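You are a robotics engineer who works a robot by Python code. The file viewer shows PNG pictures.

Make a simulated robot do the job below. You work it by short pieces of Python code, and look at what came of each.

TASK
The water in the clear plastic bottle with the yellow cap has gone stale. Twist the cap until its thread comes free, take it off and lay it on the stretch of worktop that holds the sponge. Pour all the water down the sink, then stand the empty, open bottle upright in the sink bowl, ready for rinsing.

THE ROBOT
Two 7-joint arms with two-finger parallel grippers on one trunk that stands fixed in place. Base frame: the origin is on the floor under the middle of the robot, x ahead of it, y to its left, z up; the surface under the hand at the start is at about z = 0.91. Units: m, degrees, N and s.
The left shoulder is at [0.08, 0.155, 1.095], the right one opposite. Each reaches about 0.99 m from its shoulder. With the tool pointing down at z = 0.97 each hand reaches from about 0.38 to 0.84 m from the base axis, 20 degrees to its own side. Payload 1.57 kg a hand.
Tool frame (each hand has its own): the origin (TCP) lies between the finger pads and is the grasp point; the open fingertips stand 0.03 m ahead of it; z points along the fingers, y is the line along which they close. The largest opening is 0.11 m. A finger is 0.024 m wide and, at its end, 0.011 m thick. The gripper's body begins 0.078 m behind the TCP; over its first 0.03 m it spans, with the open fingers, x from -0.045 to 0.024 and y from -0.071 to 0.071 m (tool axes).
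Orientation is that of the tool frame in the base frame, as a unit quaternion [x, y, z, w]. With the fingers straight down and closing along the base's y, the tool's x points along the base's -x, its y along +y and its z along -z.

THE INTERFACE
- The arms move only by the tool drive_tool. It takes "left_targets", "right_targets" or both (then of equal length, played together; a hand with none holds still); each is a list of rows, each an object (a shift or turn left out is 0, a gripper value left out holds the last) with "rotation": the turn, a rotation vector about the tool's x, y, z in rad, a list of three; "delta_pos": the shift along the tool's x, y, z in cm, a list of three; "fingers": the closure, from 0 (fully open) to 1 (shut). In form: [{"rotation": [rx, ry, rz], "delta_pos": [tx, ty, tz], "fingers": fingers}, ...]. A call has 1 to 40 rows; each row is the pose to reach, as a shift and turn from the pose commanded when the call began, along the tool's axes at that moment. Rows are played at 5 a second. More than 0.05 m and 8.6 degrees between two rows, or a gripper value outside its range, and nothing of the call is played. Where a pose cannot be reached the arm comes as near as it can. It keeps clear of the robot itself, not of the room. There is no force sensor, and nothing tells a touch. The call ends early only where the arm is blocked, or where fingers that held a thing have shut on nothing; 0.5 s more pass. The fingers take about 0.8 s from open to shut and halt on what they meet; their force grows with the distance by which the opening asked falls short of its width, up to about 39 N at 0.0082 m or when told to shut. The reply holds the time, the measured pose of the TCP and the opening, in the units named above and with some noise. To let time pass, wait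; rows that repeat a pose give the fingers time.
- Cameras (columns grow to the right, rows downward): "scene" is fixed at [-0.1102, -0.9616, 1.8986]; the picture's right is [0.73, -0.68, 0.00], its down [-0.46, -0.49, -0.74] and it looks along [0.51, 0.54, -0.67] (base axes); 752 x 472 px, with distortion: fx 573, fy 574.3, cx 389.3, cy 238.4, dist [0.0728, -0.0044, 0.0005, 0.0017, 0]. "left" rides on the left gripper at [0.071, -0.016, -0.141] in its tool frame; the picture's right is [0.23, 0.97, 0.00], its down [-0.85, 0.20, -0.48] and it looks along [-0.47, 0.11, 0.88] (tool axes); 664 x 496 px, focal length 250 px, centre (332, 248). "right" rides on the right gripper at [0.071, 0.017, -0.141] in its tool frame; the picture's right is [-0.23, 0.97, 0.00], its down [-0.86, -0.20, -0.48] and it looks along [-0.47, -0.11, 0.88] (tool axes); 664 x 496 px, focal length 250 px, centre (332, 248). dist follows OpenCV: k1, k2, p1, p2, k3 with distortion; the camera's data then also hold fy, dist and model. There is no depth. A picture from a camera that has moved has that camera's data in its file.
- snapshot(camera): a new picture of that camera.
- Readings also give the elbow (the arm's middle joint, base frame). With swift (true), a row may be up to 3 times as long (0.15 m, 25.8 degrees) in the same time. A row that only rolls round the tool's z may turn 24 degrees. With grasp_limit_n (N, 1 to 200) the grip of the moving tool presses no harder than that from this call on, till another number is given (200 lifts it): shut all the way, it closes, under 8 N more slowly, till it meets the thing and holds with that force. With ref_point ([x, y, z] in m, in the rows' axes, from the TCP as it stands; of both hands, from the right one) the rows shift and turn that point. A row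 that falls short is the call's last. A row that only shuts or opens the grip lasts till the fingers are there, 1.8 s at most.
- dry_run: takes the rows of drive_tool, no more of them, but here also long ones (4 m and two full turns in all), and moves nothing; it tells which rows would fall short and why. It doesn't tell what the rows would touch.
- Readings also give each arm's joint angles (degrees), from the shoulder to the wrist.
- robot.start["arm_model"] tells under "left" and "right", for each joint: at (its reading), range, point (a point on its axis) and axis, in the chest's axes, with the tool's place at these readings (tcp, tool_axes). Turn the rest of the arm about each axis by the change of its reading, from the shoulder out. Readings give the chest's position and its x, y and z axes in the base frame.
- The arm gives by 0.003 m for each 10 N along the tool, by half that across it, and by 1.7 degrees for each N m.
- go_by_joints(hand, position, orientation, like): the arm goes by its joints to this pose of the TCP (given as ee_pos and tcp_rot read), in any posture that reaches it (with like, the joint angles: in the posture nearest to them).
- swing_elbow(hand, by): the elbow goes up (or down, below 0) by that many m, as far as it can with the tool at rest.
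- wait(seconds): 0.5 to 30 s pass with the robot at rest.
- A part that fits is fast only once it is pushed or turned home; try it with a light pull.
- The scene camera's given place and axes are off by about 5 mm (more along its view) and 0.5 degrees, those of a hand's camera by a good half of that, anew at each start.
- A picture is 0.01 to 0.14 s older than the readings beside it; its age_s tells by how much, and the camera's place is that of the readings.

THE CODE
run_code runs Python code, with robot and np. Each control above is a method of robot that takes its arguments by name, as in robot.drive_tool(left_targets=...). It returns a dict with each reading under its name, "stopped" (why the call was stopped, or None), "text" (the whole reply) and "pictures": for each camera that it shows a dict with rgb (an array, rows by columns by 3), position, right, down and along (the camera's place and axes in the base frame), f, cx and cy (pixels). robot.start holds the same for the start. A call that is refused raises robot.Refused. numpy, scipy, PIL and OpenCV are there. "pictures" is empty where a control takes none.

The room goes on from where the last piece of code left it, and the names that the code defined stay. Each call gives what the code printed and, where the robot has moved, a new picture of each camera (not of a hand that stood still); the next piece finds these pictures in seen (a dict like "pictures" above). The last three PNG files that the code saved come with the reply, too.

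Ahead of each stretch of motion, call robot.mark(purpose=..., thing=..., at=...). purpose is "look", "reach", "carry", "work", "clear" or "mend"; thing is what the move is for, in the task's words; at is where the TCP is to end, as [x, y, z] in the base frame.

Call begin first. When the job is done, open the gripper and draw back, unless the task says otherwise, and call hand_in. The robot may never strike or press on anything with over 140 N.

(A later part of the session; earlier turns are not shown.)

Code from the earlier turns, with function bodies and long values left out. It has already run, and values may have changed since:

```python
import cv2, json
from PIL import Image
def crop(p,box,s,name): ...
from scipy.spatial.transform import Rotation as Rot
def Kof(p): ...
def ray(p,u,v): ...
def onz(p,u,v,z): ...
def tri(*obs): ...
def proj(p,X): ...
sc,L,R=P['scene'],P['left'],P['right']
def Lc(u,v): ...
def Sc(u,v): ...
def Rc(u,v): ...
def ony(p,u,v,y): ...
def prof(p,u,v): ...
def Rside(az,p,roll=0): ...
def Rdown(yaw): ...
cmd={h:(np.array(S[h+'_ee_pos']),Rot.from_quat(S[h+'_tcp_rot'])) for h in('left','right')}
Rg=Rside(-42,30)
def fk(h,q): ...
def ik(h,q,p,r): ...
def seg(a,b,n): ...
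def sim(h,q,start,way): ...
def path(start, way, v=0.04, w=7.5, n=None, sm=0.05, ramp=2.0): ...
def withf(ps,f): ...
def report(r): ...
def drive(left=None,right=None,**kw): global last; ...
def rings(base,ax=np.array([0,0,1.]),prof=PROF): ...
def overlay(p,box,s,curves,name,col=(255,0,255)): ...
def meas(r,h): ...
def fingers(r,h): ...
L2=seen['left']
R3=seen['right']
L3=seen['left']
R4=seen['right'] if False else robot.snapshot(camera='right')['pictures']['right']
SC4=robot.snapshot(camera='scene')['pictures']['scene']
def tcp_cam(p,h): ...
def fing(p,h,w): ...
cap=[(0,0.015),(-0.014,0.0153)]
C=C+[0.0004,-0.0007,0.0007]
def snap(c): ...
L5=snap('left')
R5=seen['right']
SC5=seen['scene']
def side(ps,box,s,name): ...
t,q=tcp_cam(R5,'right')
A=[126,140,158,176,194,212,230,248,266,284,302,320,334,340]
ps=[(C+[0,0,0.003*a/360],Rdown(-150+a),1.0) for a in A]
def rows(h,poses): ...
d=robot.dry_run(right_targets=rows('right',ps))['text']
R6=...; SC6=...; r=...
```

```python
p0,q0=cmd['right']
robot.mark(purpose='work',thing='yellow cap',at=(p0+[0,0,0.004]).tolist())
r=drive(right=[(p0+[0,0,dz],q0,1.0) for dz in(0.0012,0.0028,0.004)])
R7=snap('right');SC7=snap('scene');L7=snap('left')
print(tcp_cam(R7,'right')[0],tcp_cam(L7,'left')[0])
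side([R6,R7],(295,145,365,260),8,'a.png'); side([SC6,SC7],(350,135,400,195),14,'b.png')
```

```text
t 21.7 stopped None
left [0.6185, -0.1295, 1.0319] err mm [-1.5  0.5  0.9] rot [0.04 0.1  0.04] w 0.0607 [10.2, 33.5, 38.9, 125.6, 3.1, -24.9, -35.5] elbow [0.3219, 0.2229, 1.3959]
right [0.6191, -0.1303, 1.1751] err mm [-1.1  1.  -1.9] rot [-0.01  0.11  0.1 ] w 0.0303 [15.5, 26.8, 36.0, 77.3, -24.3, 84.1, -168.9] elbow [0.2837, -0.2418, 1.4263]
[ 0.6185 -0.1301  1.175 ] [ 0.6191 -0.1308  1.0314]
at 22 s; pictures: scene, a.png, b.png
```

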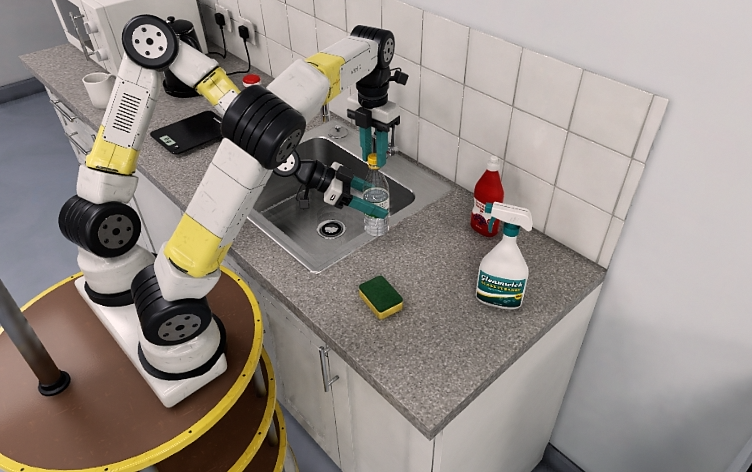

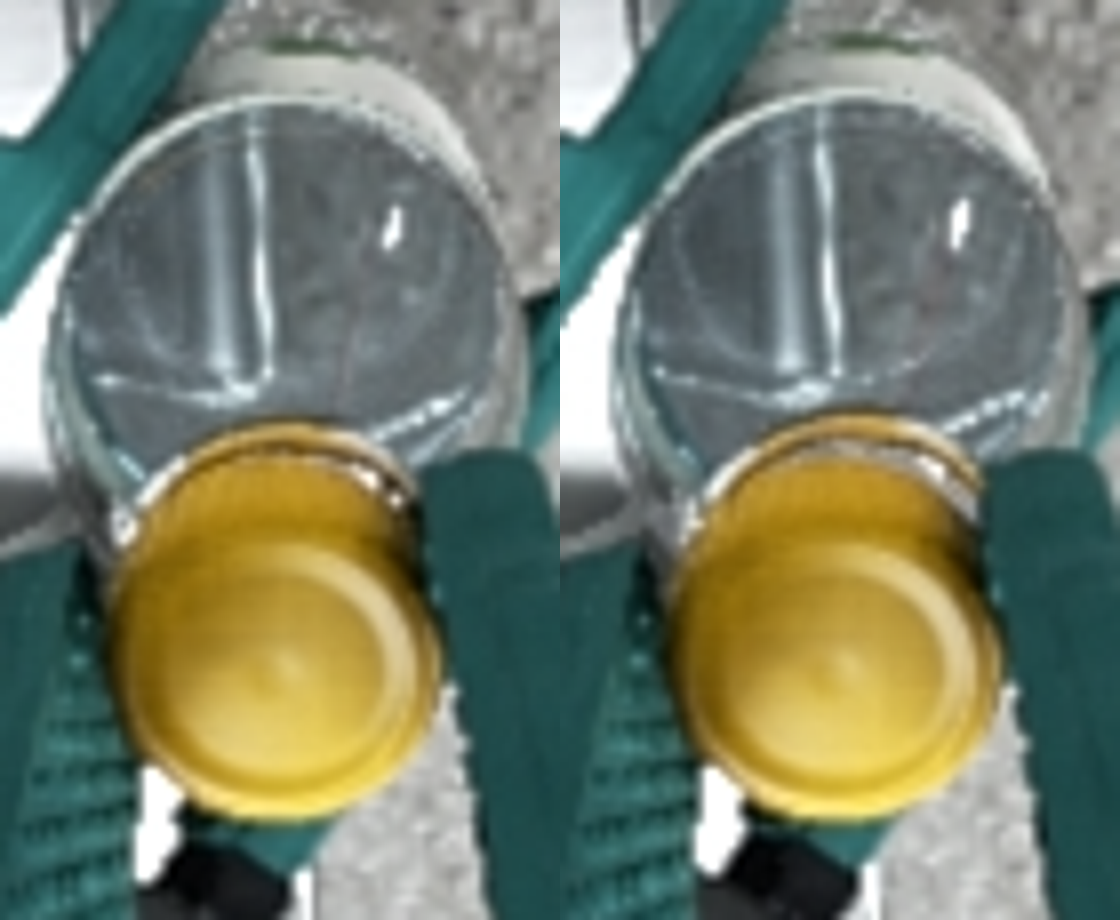

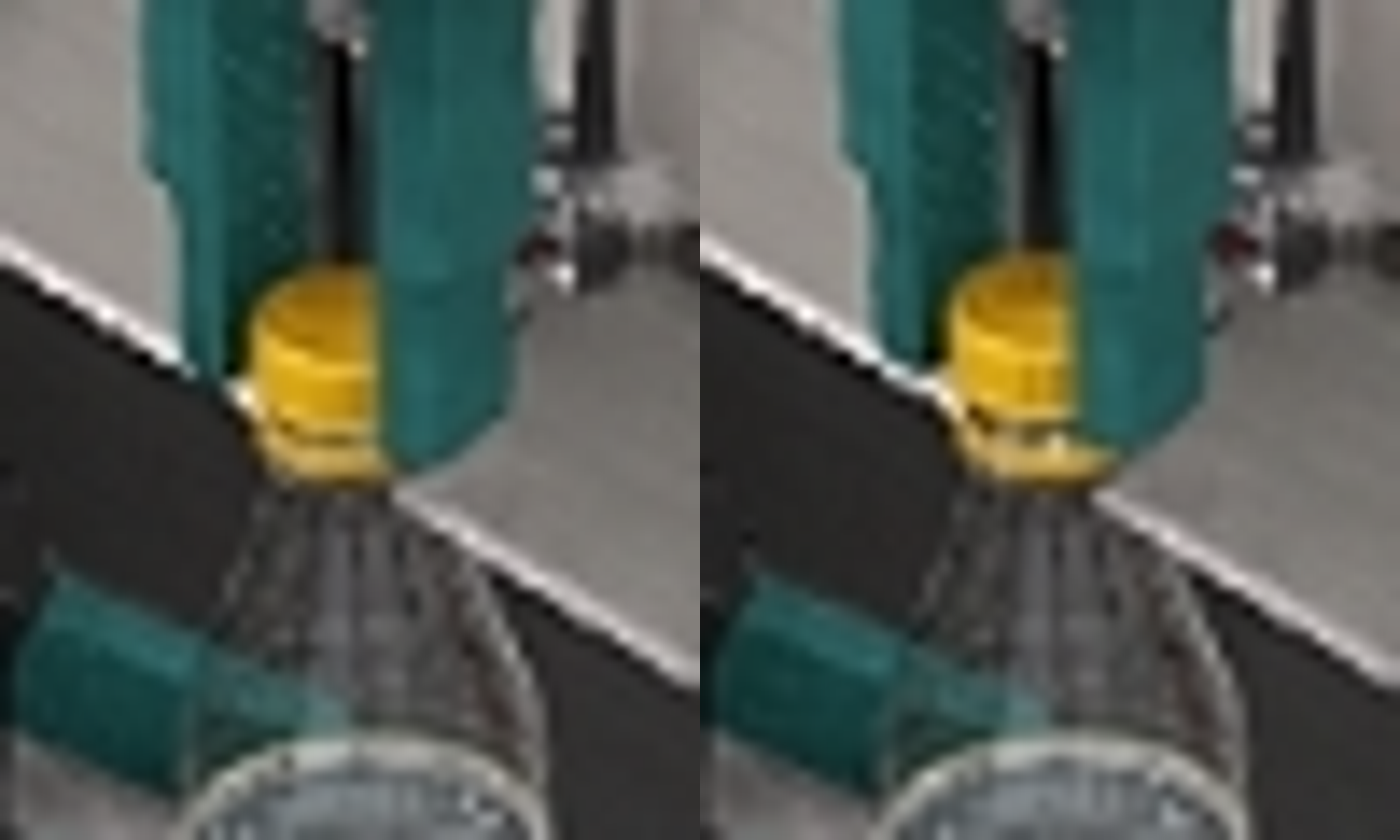

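```python
p0,q0=cmd['right']
robot.mark(purpose='work',thing='yellow cap',at=(p0+[0,0,0.008]).tolist())
r=drive(right=[(p0+[0,0,dz],q0,1.0) for dz in(0.003,0.006,0.008)])
R8=snap('right');SC8=snap('scene');L8=snap('left')
print(tcp_cam(R8,'right')[0],tcp_cam(L8,'left')[0])
side([R7,R8],(295,145,365,260),8,'a.png'); side([SC7,SC8],(350,135,400,195),14,'b.png')
for uv in [(414,222),(462,229),(452,261),(402,258)]: print('sponge',onz(R6,*uv,0.935))
print('spray base',onz(R6,540,125,0.91))
print('nozzle',tri((sc,487,208),(R,168,292)))
```

```text
t 22.7 stopped None
left [0.6186, -0.1295, 1.0319] err mm [-1.4  0.5  0.9] rot [0.04 0.1  0.04] w 0.0607 [10.2, 33.5, 38.9, 125.6, 3.1, -24.9, -35.5] elbow [0.3219, 0.2229, 1.3959]
right [0.6189, -0.1302, 1.1846] err mm [-1.3  1.1 -0.4] rot [-0.02  0.23  0.1 ] w 0.0303 [15.2, 26.8, 36.1, 75.7, -24.3, 85.5, -169.2] elbow [0.2825, -0.241, 1.4211]
[ 0.6192 -0.1305  1.1857] [ 0.6191 -0.1308  1.0313]
sponge [ 0.5258 -0.2591  0.935 ]
sponge [ 0.5091 -0.3399  0.935 ]
sponge [ 0.4471 -0.3346  0.935 ]
sponge [ 0.4579 -0.2453  0.935 ]
spray base [ 0.6583 -0.4336  0.91  ]
nozzle (array([ 0.6443, -0.4428,  1.1756]), [0.0023, 0.0023])
at 23 s; pictures: scene, right, a.png, b.png
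```

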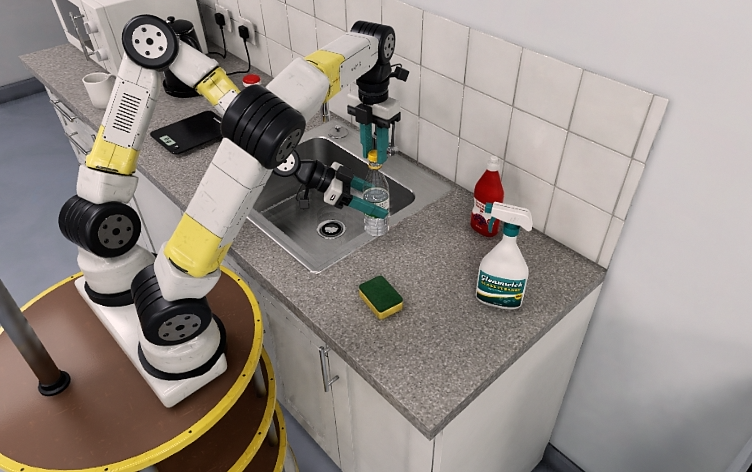

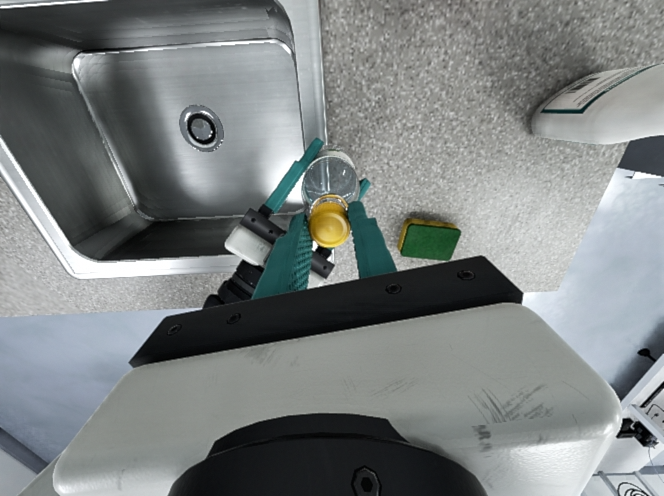

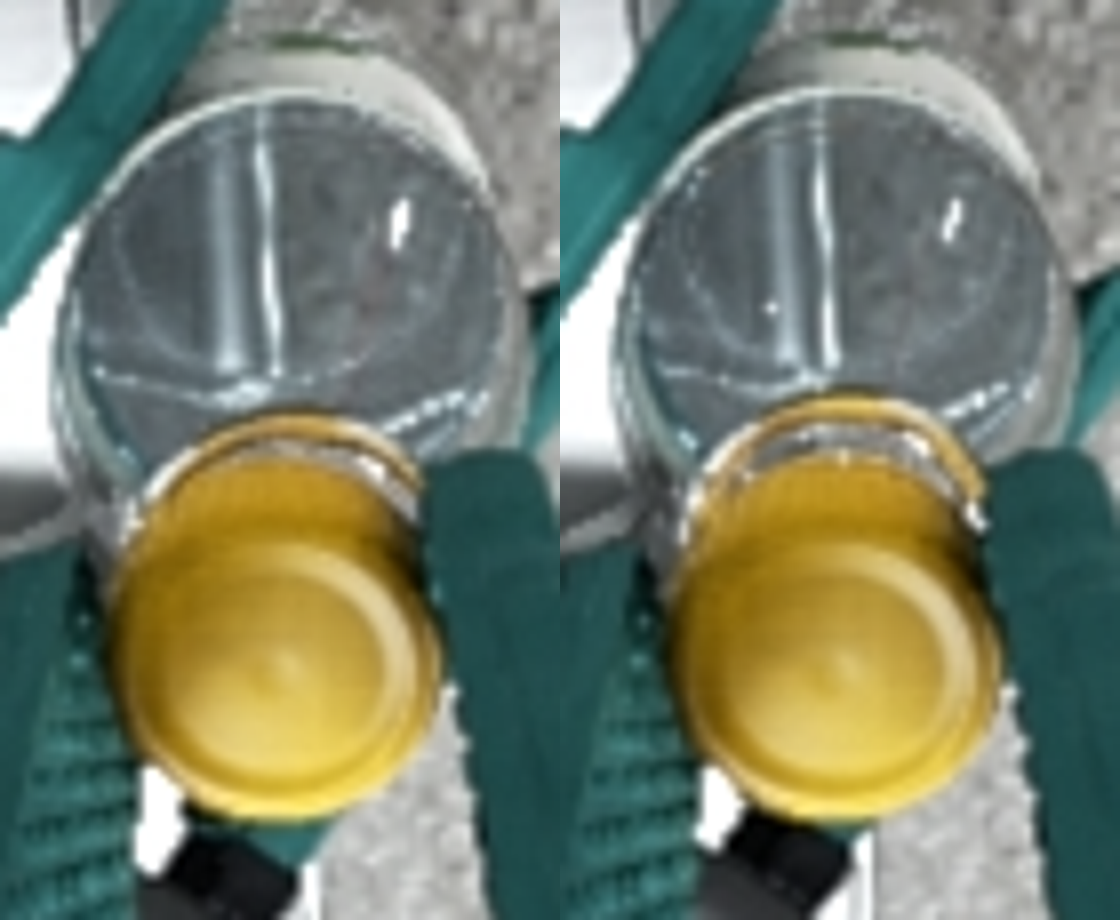

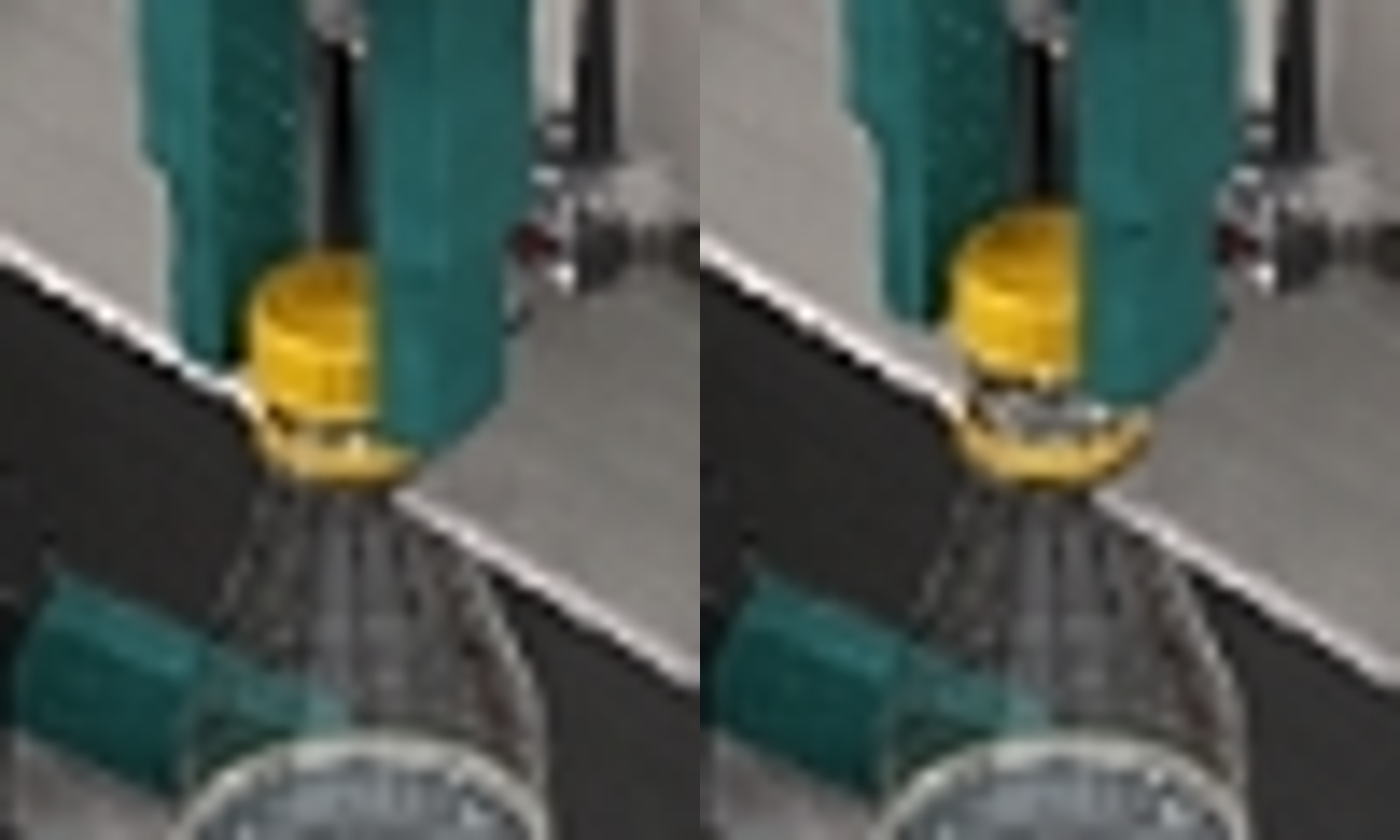

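```python
def ortho(p,x0,x1,y0,y1,z,res=0.001):
    xs=np.arange(x0,x1,res);ys=np.arange(y0,y1,res);X,Y=np.meshgrid(xs,ys)
    uv=proj(p,np.stack([X.ravel(),Y.ravel(),np.full(X.size,z)],1)).astype(np.float32).reshape(*X.shape,2)
    return cv2.remap(p['rgb'],uv[...,0],uv[...,1],cv2.INTER_LINEAR)
def hp(a):
    g=cv2.cvtColor(a,cv2.COLOR_RGB2GRAY).astype(np.float32); return cv2.GaussianBlur(g,(0,0),1)-cv2.GaussianBlur(g,(0,0),6)
def plane_pt(ps,x,y,z=0.91,h=0.035,m=0.015):
    T=hp(ortho(ps[0],x-h,x+h,y-h,y+h,z)); obs=[(ps[0],*proj(ps[0],[x,y,z])[0])]; sc_=[]
    for p in ps[1:]:
        I=hp(ortho(p,x-h-m,x+h+m,y-h-m,y+h+m,z)); c=cv2.matchTemplate(I,T,cv2.TM_CCOEFF_NORMED); c=cv2.resize(c,None,fx=5,fy=5,interpolation=cv2.INTER_CUBIC); _,mx,_,loc=cv2.minMaxLoc(c)
        d=((np.array(loc)+.5)/5-.5)*0.001-m; sc_.append((round(mx,2),d.round(4).tolist()))
        if mx>0.35: obs.append((p,*proj(p,[x+d[0],y+d[1],z])[0]))
    return (tri(*obs) if len(obs)>1 else None),sc_
print(plane_pt([R6,R,R5,R3,L],0.60,-0.27))
print(plane_pt([R6,R,R3,L2,L3],0.70,-0.26))
print(plane_pt([R5,R,L,sc],0.38,-0.22))
print(plane_pt([L3,R,R6],0.60,-0.21,h=0.025))
```

```text
((array([ 0.5967, -0.279 ,  0.8997]), [0.0052, 0.0045, 0.0029, 0.0036, 0.0022]), [(0.99, [-0.0044, -0.0122]), (0.99, [-0.0056, -0.0066]), (0.74, [-0.0006, -0.0014]), (0.98, [-0.0066, -0.0026])])
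((array([ 0.6994, -0.2658,  0.9064]), [0.0045, 0.0063, 0.0031, 0.0021, 0.0005]), [(0.98, [-0.0036, -0.0116]), (1.0, [-0.0004, -0.0014]), (0.79, [-0.0016, -0.0036]), (0.55, [-0.0054, -0.0004])])
((array([ 0.3794, -0.2204,  0.9059]), [0.0014, 0.0021, 0.002]), [(0.19, [0.0004, -0.0046]), (0.72, [-0.0014, 0.0052]), (0.95, [-0.0006, -0.0038])])
((array([ 0.6028, -0.2155,  0.9042]), [0.0017, 0.0051, 0.0055]), [(0.98, [0.0004, -0.0104]), (0.86, [0.0048, 0.0012])])
at 23 s; pictures: none, as the robot has not moved
```

```python
bt=Rg.inv().apply([0,0,1])
tap=[np.array([0.875,0.137,z]) for z in np.linspace(0.91,1.16,8)]+[np.array([0.787+0.088*np.cos(a),0.148-0.011*np.cos(a),1.16+0.088*np.sin(a)]) for a in np.linspace(0,np.pi,12)]+[np.array([0.70,0.159,z]) for z in np.linspace(1.16,1.083,5)]; tap=np.array(tap)
def dcounter(X):
    X=np.atleast_2d(X); dz=np.maximum(X[:,2]-0.912,0)
    ins=np.minimum.reduce([X[:,0]-0.46,0.815-X[:,0],X[:,1]+0.08,0.36-X[:,1]])
    dh=np.maximum.reduce([ins,0.315-X[:,0],np.zeros(len(X))]); return np.hypot(dh,dz)
def dtap(X): return np.linalg.norm(np.atleast_2d(X)[:,None]-tap[None],axis=2).min(1)-0.012
def parts(q,p,r):
    _,_,pts,_=fk('left',q); ln=lambda a,b:np.linspace(a,b,8)
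    return dict(elbow=(pts[3][None],0.085),upper=(ln(pts[1],pts[3]),0.06),fore=(ln(pts[4],pts[5]),0.05),wrist=(pts[5][None],0.06),hand=(p+r.apply([[x,y,z] for x in(-.045,.024) for y in(-.071,0,.071) for z in(-.078,-.13)]),0.0),cam=(p+r.apply([[.08,-.016,-.15]]),0.03),bottle=(ln(p-0.08*r.apply(bt),p+0.04*r.apply(bt)),0.033),neck=((p+0.11*r.apply(bt))[None],0.017))
def check(q,start,ps,sub=3):
    mins={};a=start
    for w in ps:
        for p,r_ in seg(a,w,sub): q=ik('left',q,p,r_)
        a=w
        for k,(X,rad) in parts(q,p,r_).items():
            m=mins.setdefault(k,[9,9]); m[0]=min(m[0],round(float(dcounter(X).min()-rad),3)); m[1]=min(m[1],round(float(dtap(X).min()-rad),3))
    print('q',q.round(),'elbow',fk('left',q)[2][3].round(2),'tilt',round(np.degrees(np.arccos(min(1,r_.apply(bt)[2])))),'mouth',(p+0.117*r_.apply(bt)).round(3),mins); return q
ql=r['left_joint angles']
for az0,az1,qq,ro,zz in [(-42,-42,5,-150,1.01),(-42,-42,0,-145,1.02),(-42,-25,5,-150,1.01),(-30,-30,5,-150,1.01),(-42,-55,5,-150,1.01)]:
    W=[([0.62,-0.01,0.99],Rside(az0,30)),([0.62,-0.005,0.985],Rside((2*az0+az1)/3,28,-85)),([0.655,0.02,zz],Rside(az1,qq,ro))]
    print(az0,az1,qq,ro); check(ql,cmd['left'],path(cmd['left'],W))
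```

```text
-42 -42 5 -150
q [ 64.  96.  84. 127.  16. -25.  31.] elbow [0.29 0.48 1.  ] tilt 135 mouth [0.64  0.102 0.928] {'elbow': [0.004, 0.338], 'upper': [0.029, 0.363], 'fore': [0.04, 0.165], 'wrist': [0.06, 0.155], 'hand': [0.076, 0.063], 'cam': [0.059, 0.138], 'bottle': [-0.008, 0.113], 'neck': [0.155, 0.069]}
-42 -42 0 -145
q [ 64. 100.  85. 127.  10. -23.  27.] elbow [0.28 0.47 0.97] tilt 135 mouth [0.65  0.102 0.937] {'elbow': [-0.019, 0.338], 'upper': [0.006, 0.363], 'fore': [0.016, 0.166], 'wrist': [0.049, 0.156], 'hand': [0.079, 0.06], 'cam': [0.059, 0.147], 'bottle': [-0.008, 0.106], 'neck': [0.15, 0.069]}
-42 -25 5 -150
q [ 58. 101.  84. 134.   1. -53.  41.] elbow [0.32 0.45 0.97] tilt 135 mouth [0.617 0.094 0.928] {'elbow': [-0.028, 0.338], 'upper': [-0.003, 0.363], 'fore': [0.02, 0.179], 'wrist': [0.059, 0.169], 'hand': [0.063, 0.083], 'cam': [0.057, 0.17], 'bottle': [-0.008, 0.117], 'neck': [0.143, 0.071]}
-30 -30 5 -150
q [ 60.  95.  81. 133.   1. -45.  47.] elbow [0.31 0.46 1.  ] tilt 135 mouth [0.623 0.097 0.928] {'elbow': [0.007, 0.339], 'upper': [0.032, 0.364], 'fore': [0.045, 0.196], 'wrist': [0.059, 0.186], 'hand': [0.066, 0.08], 'cam': [0.057, 0.161], 'bottle': [-0.008, 0.116], 'neck': [0.149, 0.075]}
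-42 -55 5 -150
q [ 63.  86.  79. 119.  27.  -2.  26.] elbow [0.29 0.49 1.06] tilt 135 mouth [0.659 0.103 0.928] {'elbow': [0.066, 0.338], 'upper': [0.091, 0.363], 'fore': [0.075, 0.136], 'wrist': [0.072, 0.126], 'hand': [0.084, 0.053], 'cam': [0.06, 0.111], 'bottle': [-0.009, 0.111], 'neck': [0.138, 0.068]}
at 23 s; pictures: none, as the robot has not moved
```

```python
p0,q0=cmd['right']
CAPXY=[0.61,-0.265]
pr=path(cmd['right'],[(p0+[0,0,0.03],q0),([0.613,-0.235,1.19],Rdown(172)),([*CAPXY,1.10],Rdown(162)),([*CAPXY,0.957],Rdown(160))],v=0.028,sm=0.025)
n=len(pr); print(n)
pl=[cmd['left']]*3+path(cmd['left'],[([0.62,-0.05,1.031],Rg),([0.62,-0.01,1.005],Rg)],n=n-3,ramp=3,sm=0.1)
robot.mark(purpose='carry',thing='yellow cap',at=[*CAPXY,0.937])
r=drive(left=pl,right=pr)
R9=snap('right');SC9=snap('scene');L9=snap('left'); print(tcp_cam(R9,'right')[0])
```

```text
16
t 26.6 stopped None
left [0.618, -0.0088, 1.0062] err mm [-2.   1.2  1.2] rot [0.04 0.1  0.04] w 0.0607 [36.4, 35.9, 49.0, 130.8, -18.0, -21.7, -30.9] elbow [0.2992, 0.3266, 1.3746]
right [0.6095, -0.2653, 0.956] err mm [-0.5 -0.3 -1. ] rot [ 0.23 -0.04 -0.15] w 0.0303 [26.9, 33.6, 23.5, 97.5, -27.5, 52.9, -149.9] elbow [0.3078, -0.2994, 1.3815]
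[ 0.6092 -0.2651  0.9568]
at 27 s; pictures: scene, right, left
```

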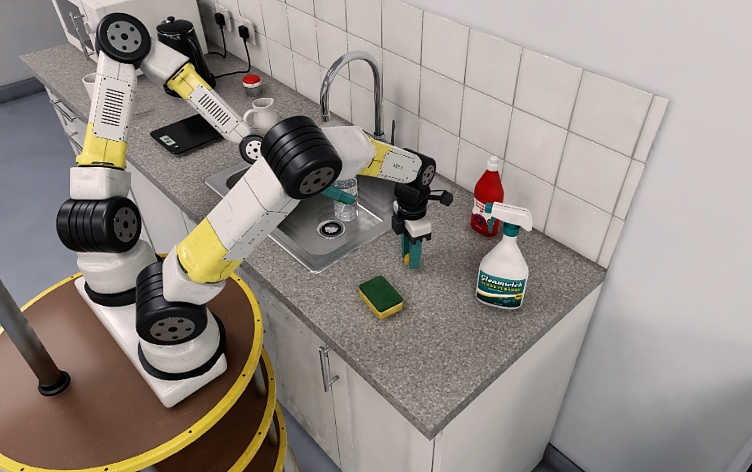

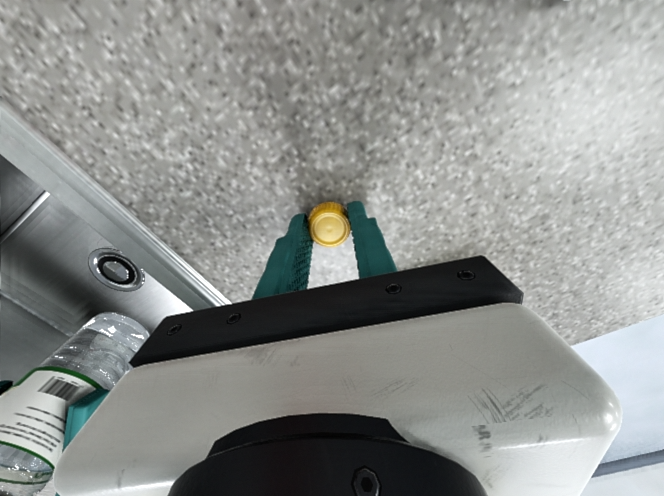

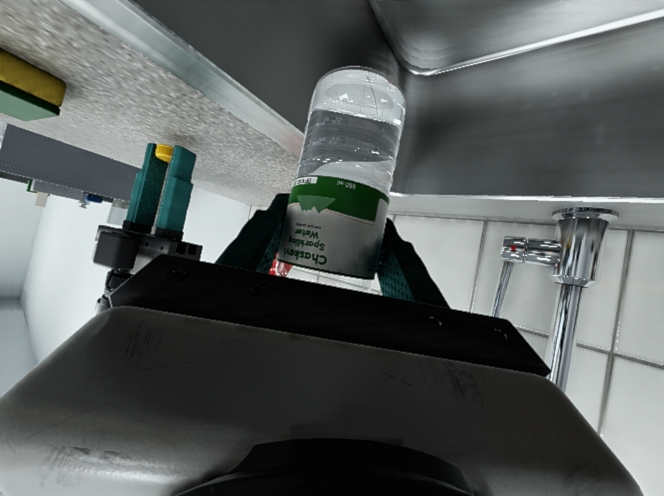

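```python
from scipy.optimize import least_squares
def match(pa,pb,x,y,z=0.907,h=0.015,m=0.015):
    T=hp(ortho(pa,x-h,x+h-1e-6,y-h,y+h-1e-6,z)); I=hp(ortho(pb,x-h-m,x+h+m-1e-6,y-h-m,y+h+m-1e-6,z)); c=cv2.matchTemplate(I,T,cv2.TM_CCOEFF_NORMED); c=cv2.resize(c,None,fx=10,fy=10,interpolation=cv2.INTER_CUBIC); _,mx,_,loc=cv2.minMaxLoc(c)
    d=((np.array(loc)+.5)/10-.5)*0.001-m; return mx,proj(pa,[x,y,z])[0],proj(pb,[x+d[0],y+d[1],z])[0]
M=[]
for pa,pb in [(R9,R8),(R9,R),(R9,R5),(R8,R),(R9,R3)]:
    for x in np.arange(0.56,0.76,0.03):
        for y in np.arange(-0.40,-0.15,0.03):
            mx,a,b=match(pa,pb,x,y)
            if 0.85<mx<0.99999 and all(10<u[0]<654 and 10<u[1]<300 for u in(a,b)): M.append((pa,a,pb,b))
def corr(p,e):
    A=np.array([p['right'],p['down'],p['along']]).T; A2=A@Rot.from_rotvec(e[:3]).as_matrix()
    q=dict(p); q['right'],q['down'],q['along']=A2.T; q['position']=np.array(p['position'])+A@e[3:6]; return q
def res(e): return np.concatenate([(onz(corr(pa,e),*a,e[6])-onz(corr(pb,e),*b,e[6]))[:2]/0.002 for pa,a,pb,b in M]+[e[:3]/0.005,e[3:6]/0.003])
s=least_squares(res,[0]*6+[0.907],loss='soft_l1'); eR=s.x; print(len(M),s.x,np.abs(s.fun).mean())
t,q=tcp_cam(R9,'right')
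overlay(L9,(120,120,210,200),14,rings(t+q.apply([0,0,0.018]),q.apply([0,0,-1]),prof=cap)+fing(R9,'right',0.0303),'a.png')
```

```text
181 [-0.0103  0.0083 -0.0006  0.0007 -0.0045 -0.0008  0.9022] 0.17808623574708057
at 27 s; pictures: a.png
```

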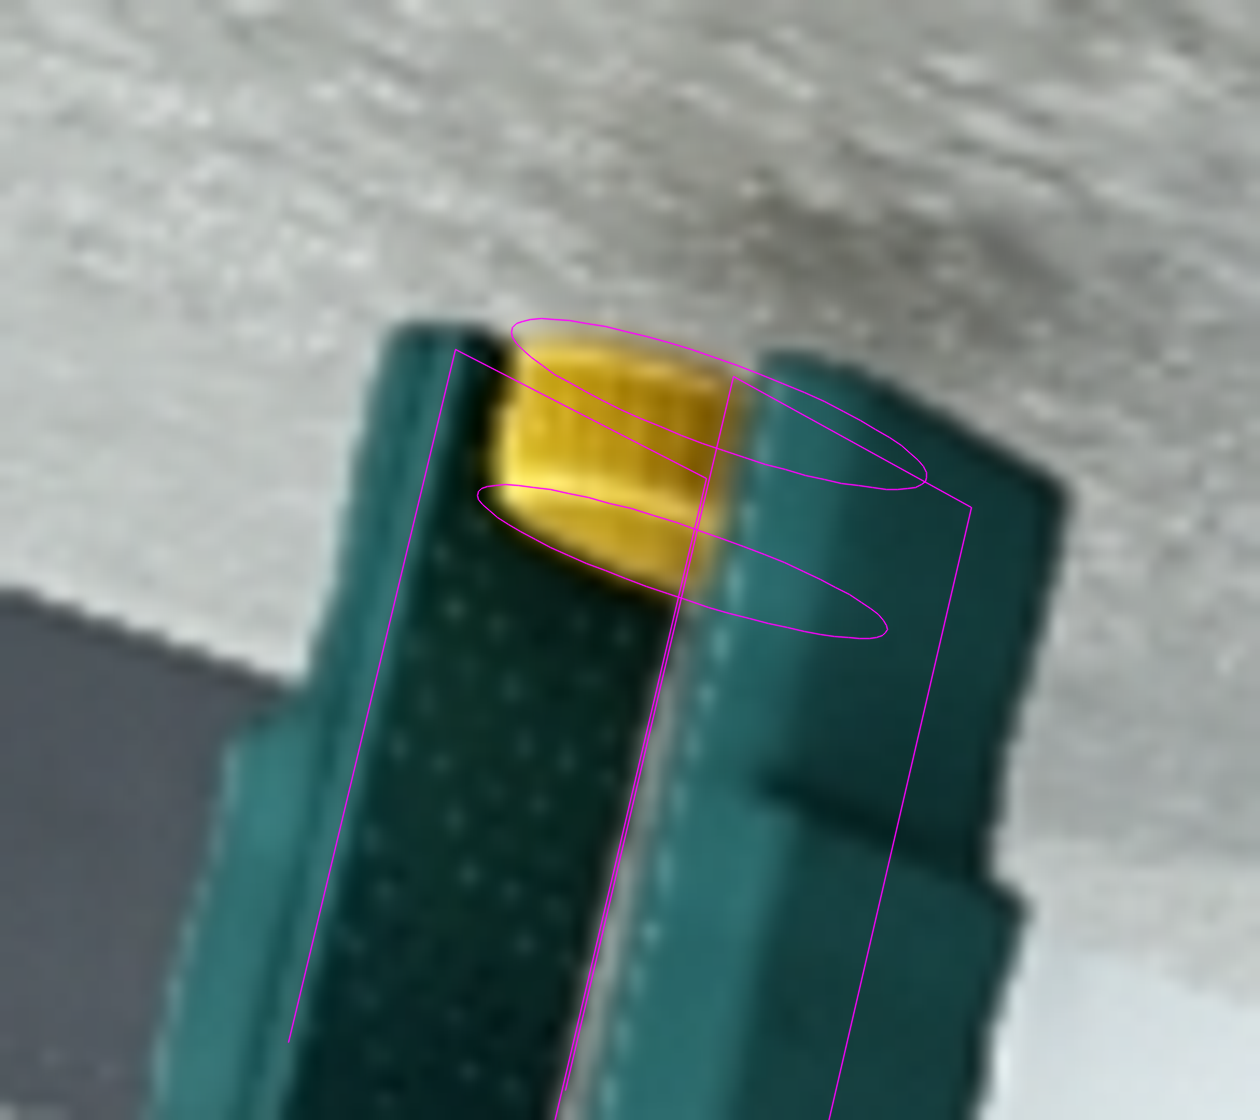

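```python
robot.mark(purpose='carry',thing='yellow cap',at=[*CAPXY,0.9335])
q0=cmd['right'][1]
r=drive(right=[([*CAPXY,z],q0,1.0) for z in(0.951,0.944,0.9385,0.935,0.9335)])
R10=snap('right');L10=snap('left'); print(tcp_cam(R10,'right')[0])
side([L9,L10],(125,100,205,180),9,'a.png'); side([R9,R10],(295,180,365,260),8,'b.png')
```

```text
t 27.8 stopped None
left [0.6177, -0.0087, 1.0064] err mm [-2.3  1.3  1.4] rot [0.04 0.1  0.04] w 0.0607 [36.4, 36.0, 48.9, 130.7, -18.0, -21.6, -30.9] elbow [0.2992, 0.3266, 1.3709]
right [0.6098, -0.2653, 0.9401] err mm [-0.2 -0.3  6.6] rot [ 0.11 -0.02 -0.28] w 0.0303 [26.4, 35.2, 22.7, 97.9, -28.6, 51.3, -149.0] elbow [0.3156, -0.3037, 1.3773]
[ 0.6098 -0.2645  0.9394]
at 28 s; pictures: scene, right, a.png, b.png
```

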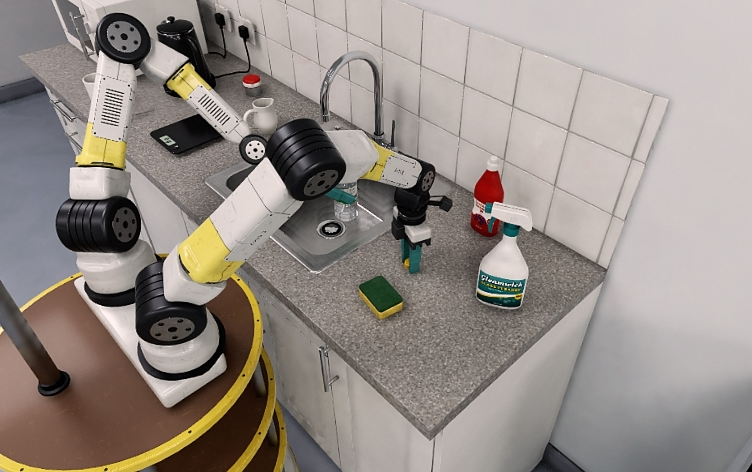

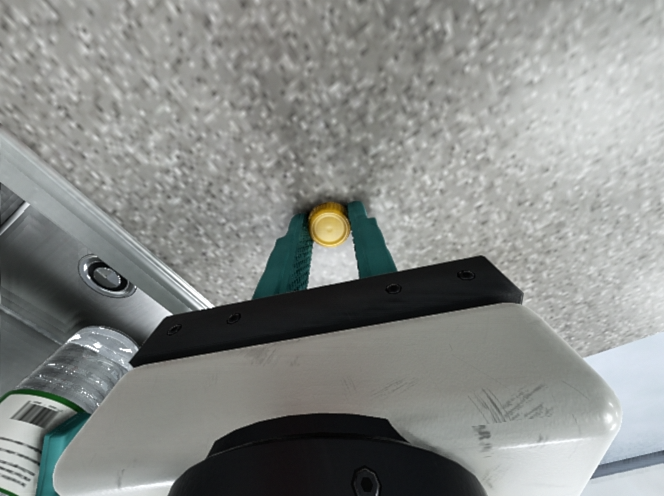

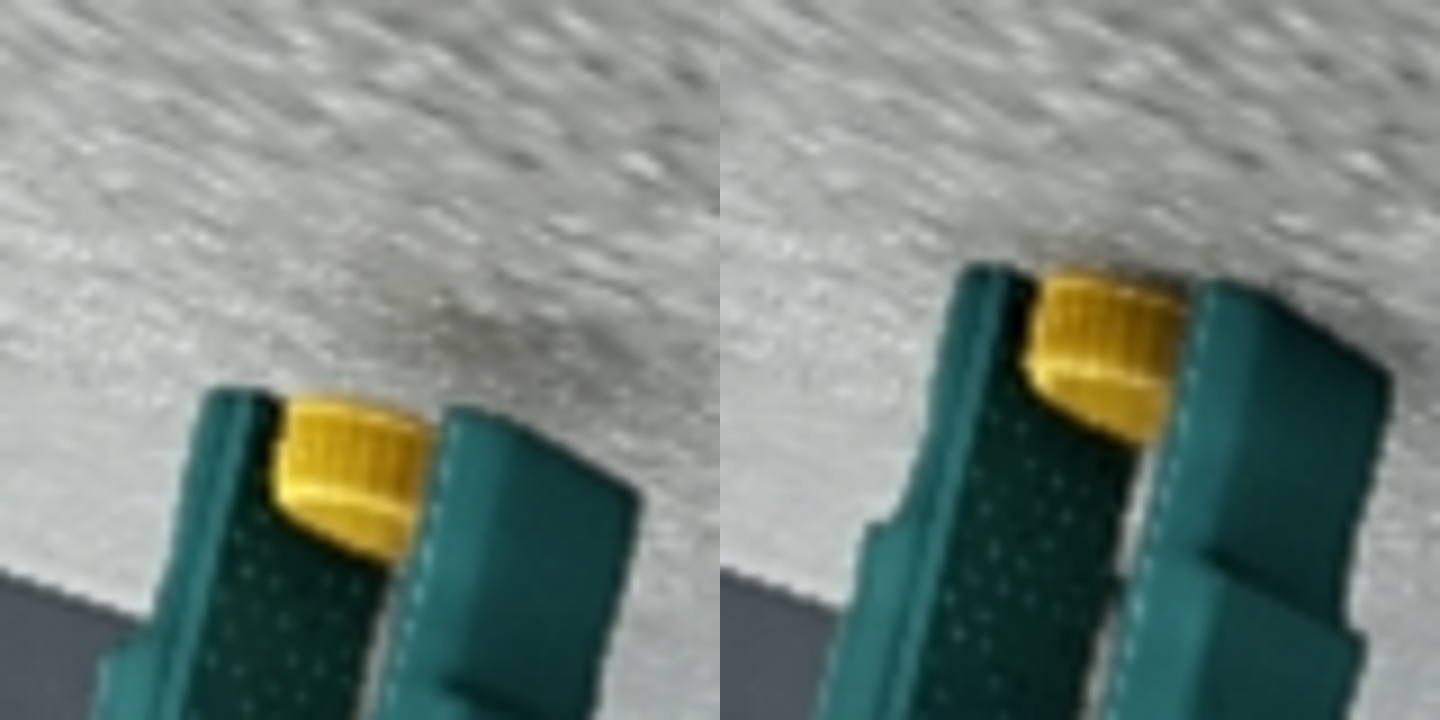

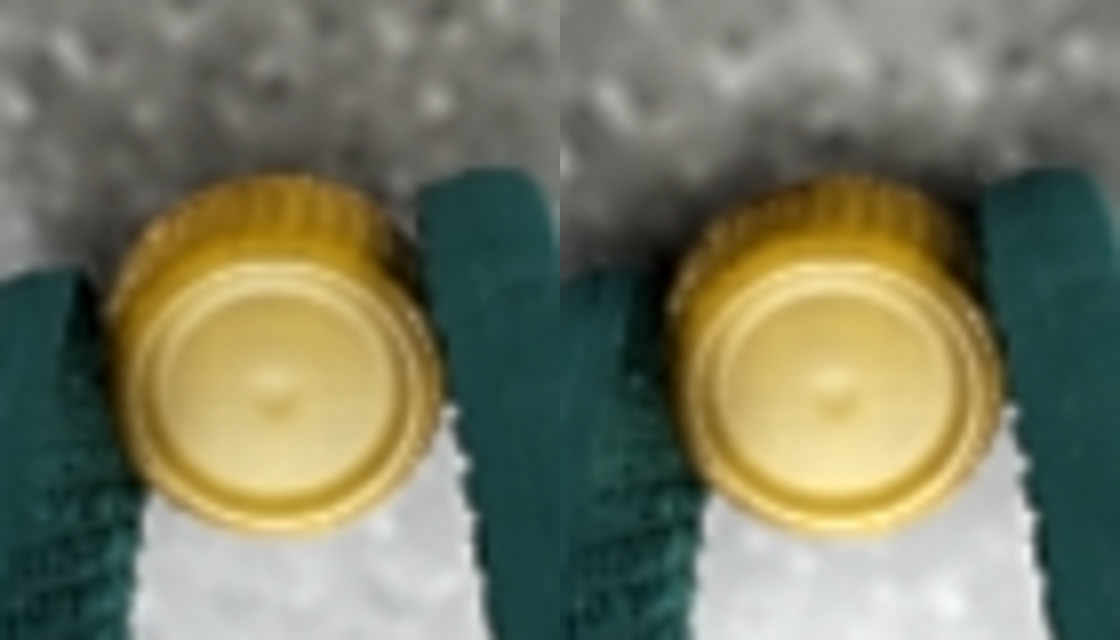

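```python
q0=cmd['right'][1]; UP=[0.58,-0.27,1.22]
robot.mark(purpose='clear',thing='yellow cap',at=UP)
a=(np.array([*CAPXY,0.9415]),q0)
ps=[(a[0],q0,1.0),(a[0],q0,0.45)]+withf(path(a,[([*CAPXY,1.0],q0),(UP,Rdown(150))],v=0.035),0.45)
r=drive(right=ps)
R11=snap('right');L11=snap('left');SC11=snap('scene')
```

```text
t 31.2 stopped None
left [0.6181, -0.0088, 1.0061] err mm [-1.9  1.2  1.1] rot [0.04 0.1  0.04] w 0.0607 [36.4, 36.0, 48.9, 130.7, -18.0, -21.7, -30.9] elbow [0.2982, 0.329, 1.3747]
right [0.5781, -0.2708, 1.2201] err mm [-1.9 -0.8  0.1] rot [-0.09 -0.33  0.09] w 0.0603 [26.1, 17.4, 27.0, 77.4, -17.1, 86.6, -149.4] elbow [0.2232, -0.2625, 1.4466]
at 31 s; pictures: scene, right
```

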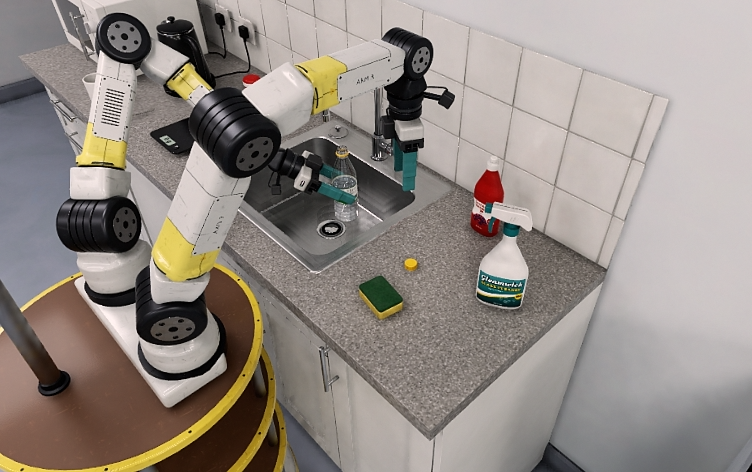

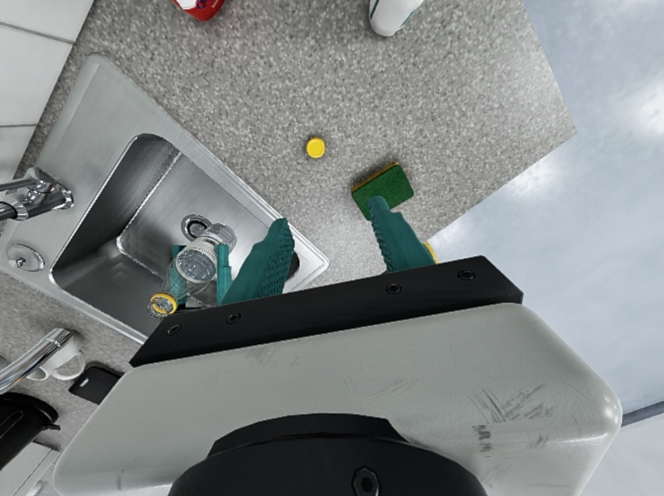

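```python
W1=([0.62,-0.003,0.985],Rside(-46,25,-100)); W2=([0.648,0.018,1.015],Rside(-50,6,-150))
ps=path(cmd['left'],[W1],w=7,ramp=3); print(len(ps))
q1=check(r['left_joint angles'],cmd['left'],ps); check(q1,W1,path(W1,[W2]))
d=robot.dry_run(left_targets=rows('left',ps+path(W1,[W2])))['text']; print(d)
if 'every row' in d:
    robot.mark(purpose='work',thing='water in the bottle, down the sink',at=W2[0])
    r=drive(left=ps)
    R12=snap('right');L12=snap('left');SC12=snap('scene')
    side([SC12],(250,110,410,250),7,'a.png')
```

```text
18
q [ 53.  61.  69. 130.  14. -21.  14.] elbow [0.32 0.44 1.23] tilt 86 mouth [0.65  0.11  0.994] {'elbow': [0.23, 0.37], 'upper': [0.214, 0.395], 'fore': [0.126, 0.168], 'wrist': [0.116, 0.158], 'hand': [0.076, 0.087], 'cam': [0.071, 0.197], 'bottle': [0.003, 0.119], 'neck': [0.169, 0.066]}
q [ 64.  89.  82. 124.  23. -12.  30.] elbow [0.29 0.49 1.05] tilt 134 mouth [0.644 0.102 0.934] {'elbow': [0.051, 0.383], 'upper': [0.076, 0.408], 'fore': [0.078, 0.154], 'wrist': [0.073, 0.144], 'hand': [0.077, 0.061], 'cam': [0.137, 0.128], 'bottle': [0.038, 0.112], 'neck': [0.154, 0.09]}
every row is in reach
t 35.6 stopped None
left [0.6185, -0.0018, 0.9872] err mm [-1.5  1.2  2.2] rot [ 0.14 -0.03  0.05] w 0.0609 [53.7, 60.5, 69.4, 130.4, 13.2, -21.4, 15.0] elbow [0.3119, 0.4363, 1.2353]
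right [0.5783, -0.2705, 1.22] err mm [-1.7 -0.5  0. ] rot [-0.2  -0.3   0.09] w 0.0603 [26.1, 17.5, 27.0, 77.4, -17.2, 86.6, -149.4] elbow [0.2232, -0.2625, 1.4466]
at 37 s; pictures: scene, left, a.png
```

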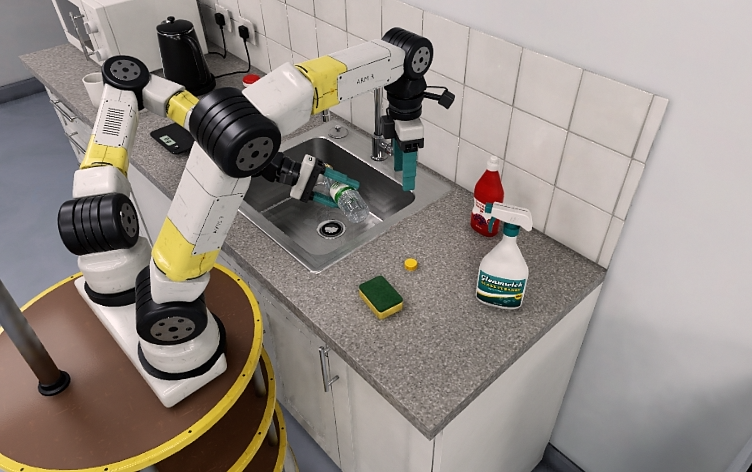

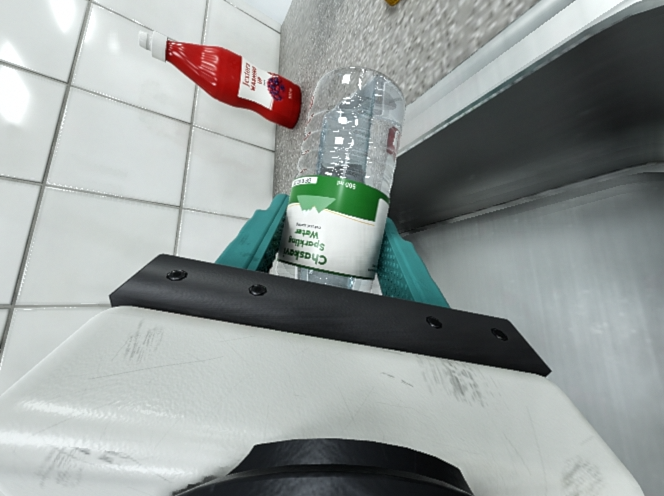

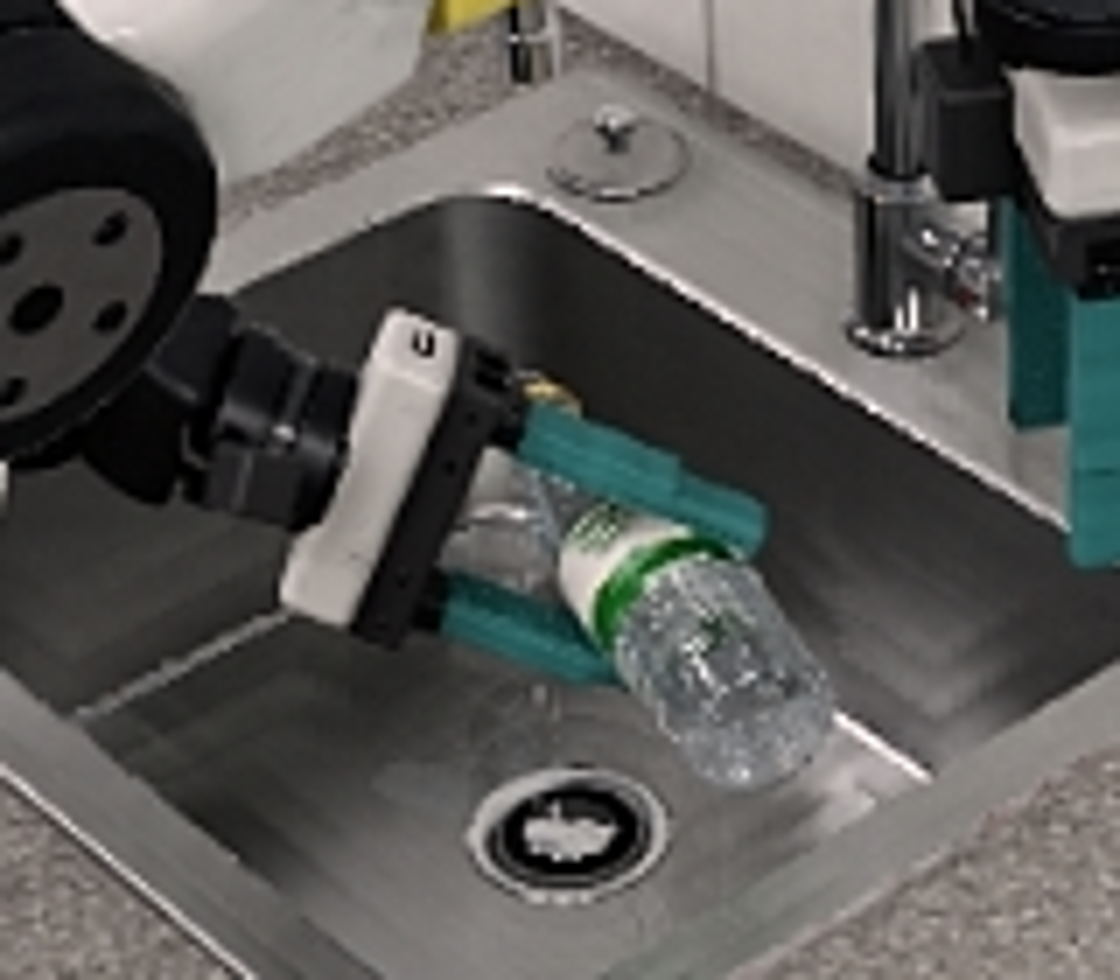

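```python
print('mug',onz(sc,103,103,0.91))
ps=path(cmd['left'],[W2],n=20,ramp=2)
robot.mark(purpose='work',thing='water in the bottle, down the sink',at=W2[0])
r=drive(left=ps)
R13=snap('right');L13=snap('left');SC13=snap('scene')
side([SC13],(250,110,410,250),7,'a.png'); side([R12,R13],(100,170,280,340),4,'b.png')
```

```text
mug [0.3948 1.0049 0.91  ]
t 41.9 stopped None
left [0.6473, 0.0195, 1.0156] err mm [-0.7  1.5  0.6] rot [ 0.02 -0.28  0.15] w 0.0603 [64.2, 88.6, 81.6, 124.6, 20.8, -12.5, 31.3] elbow [0.2847, 0.4847, 1.0482]
right [0.5782, -0.2703, 1.2201] err mm [-1.8 -0.3  0.1] rot [-0.2  -0.3   0.09] w 0.0603 [26.1, 17.5, 27.0, 77.3, -17.2, 86.6, -149.4] elbow [0.2232, -0.2625, 1.4466]
at 42 s; pictures: scene, left, a.png, b.png
```

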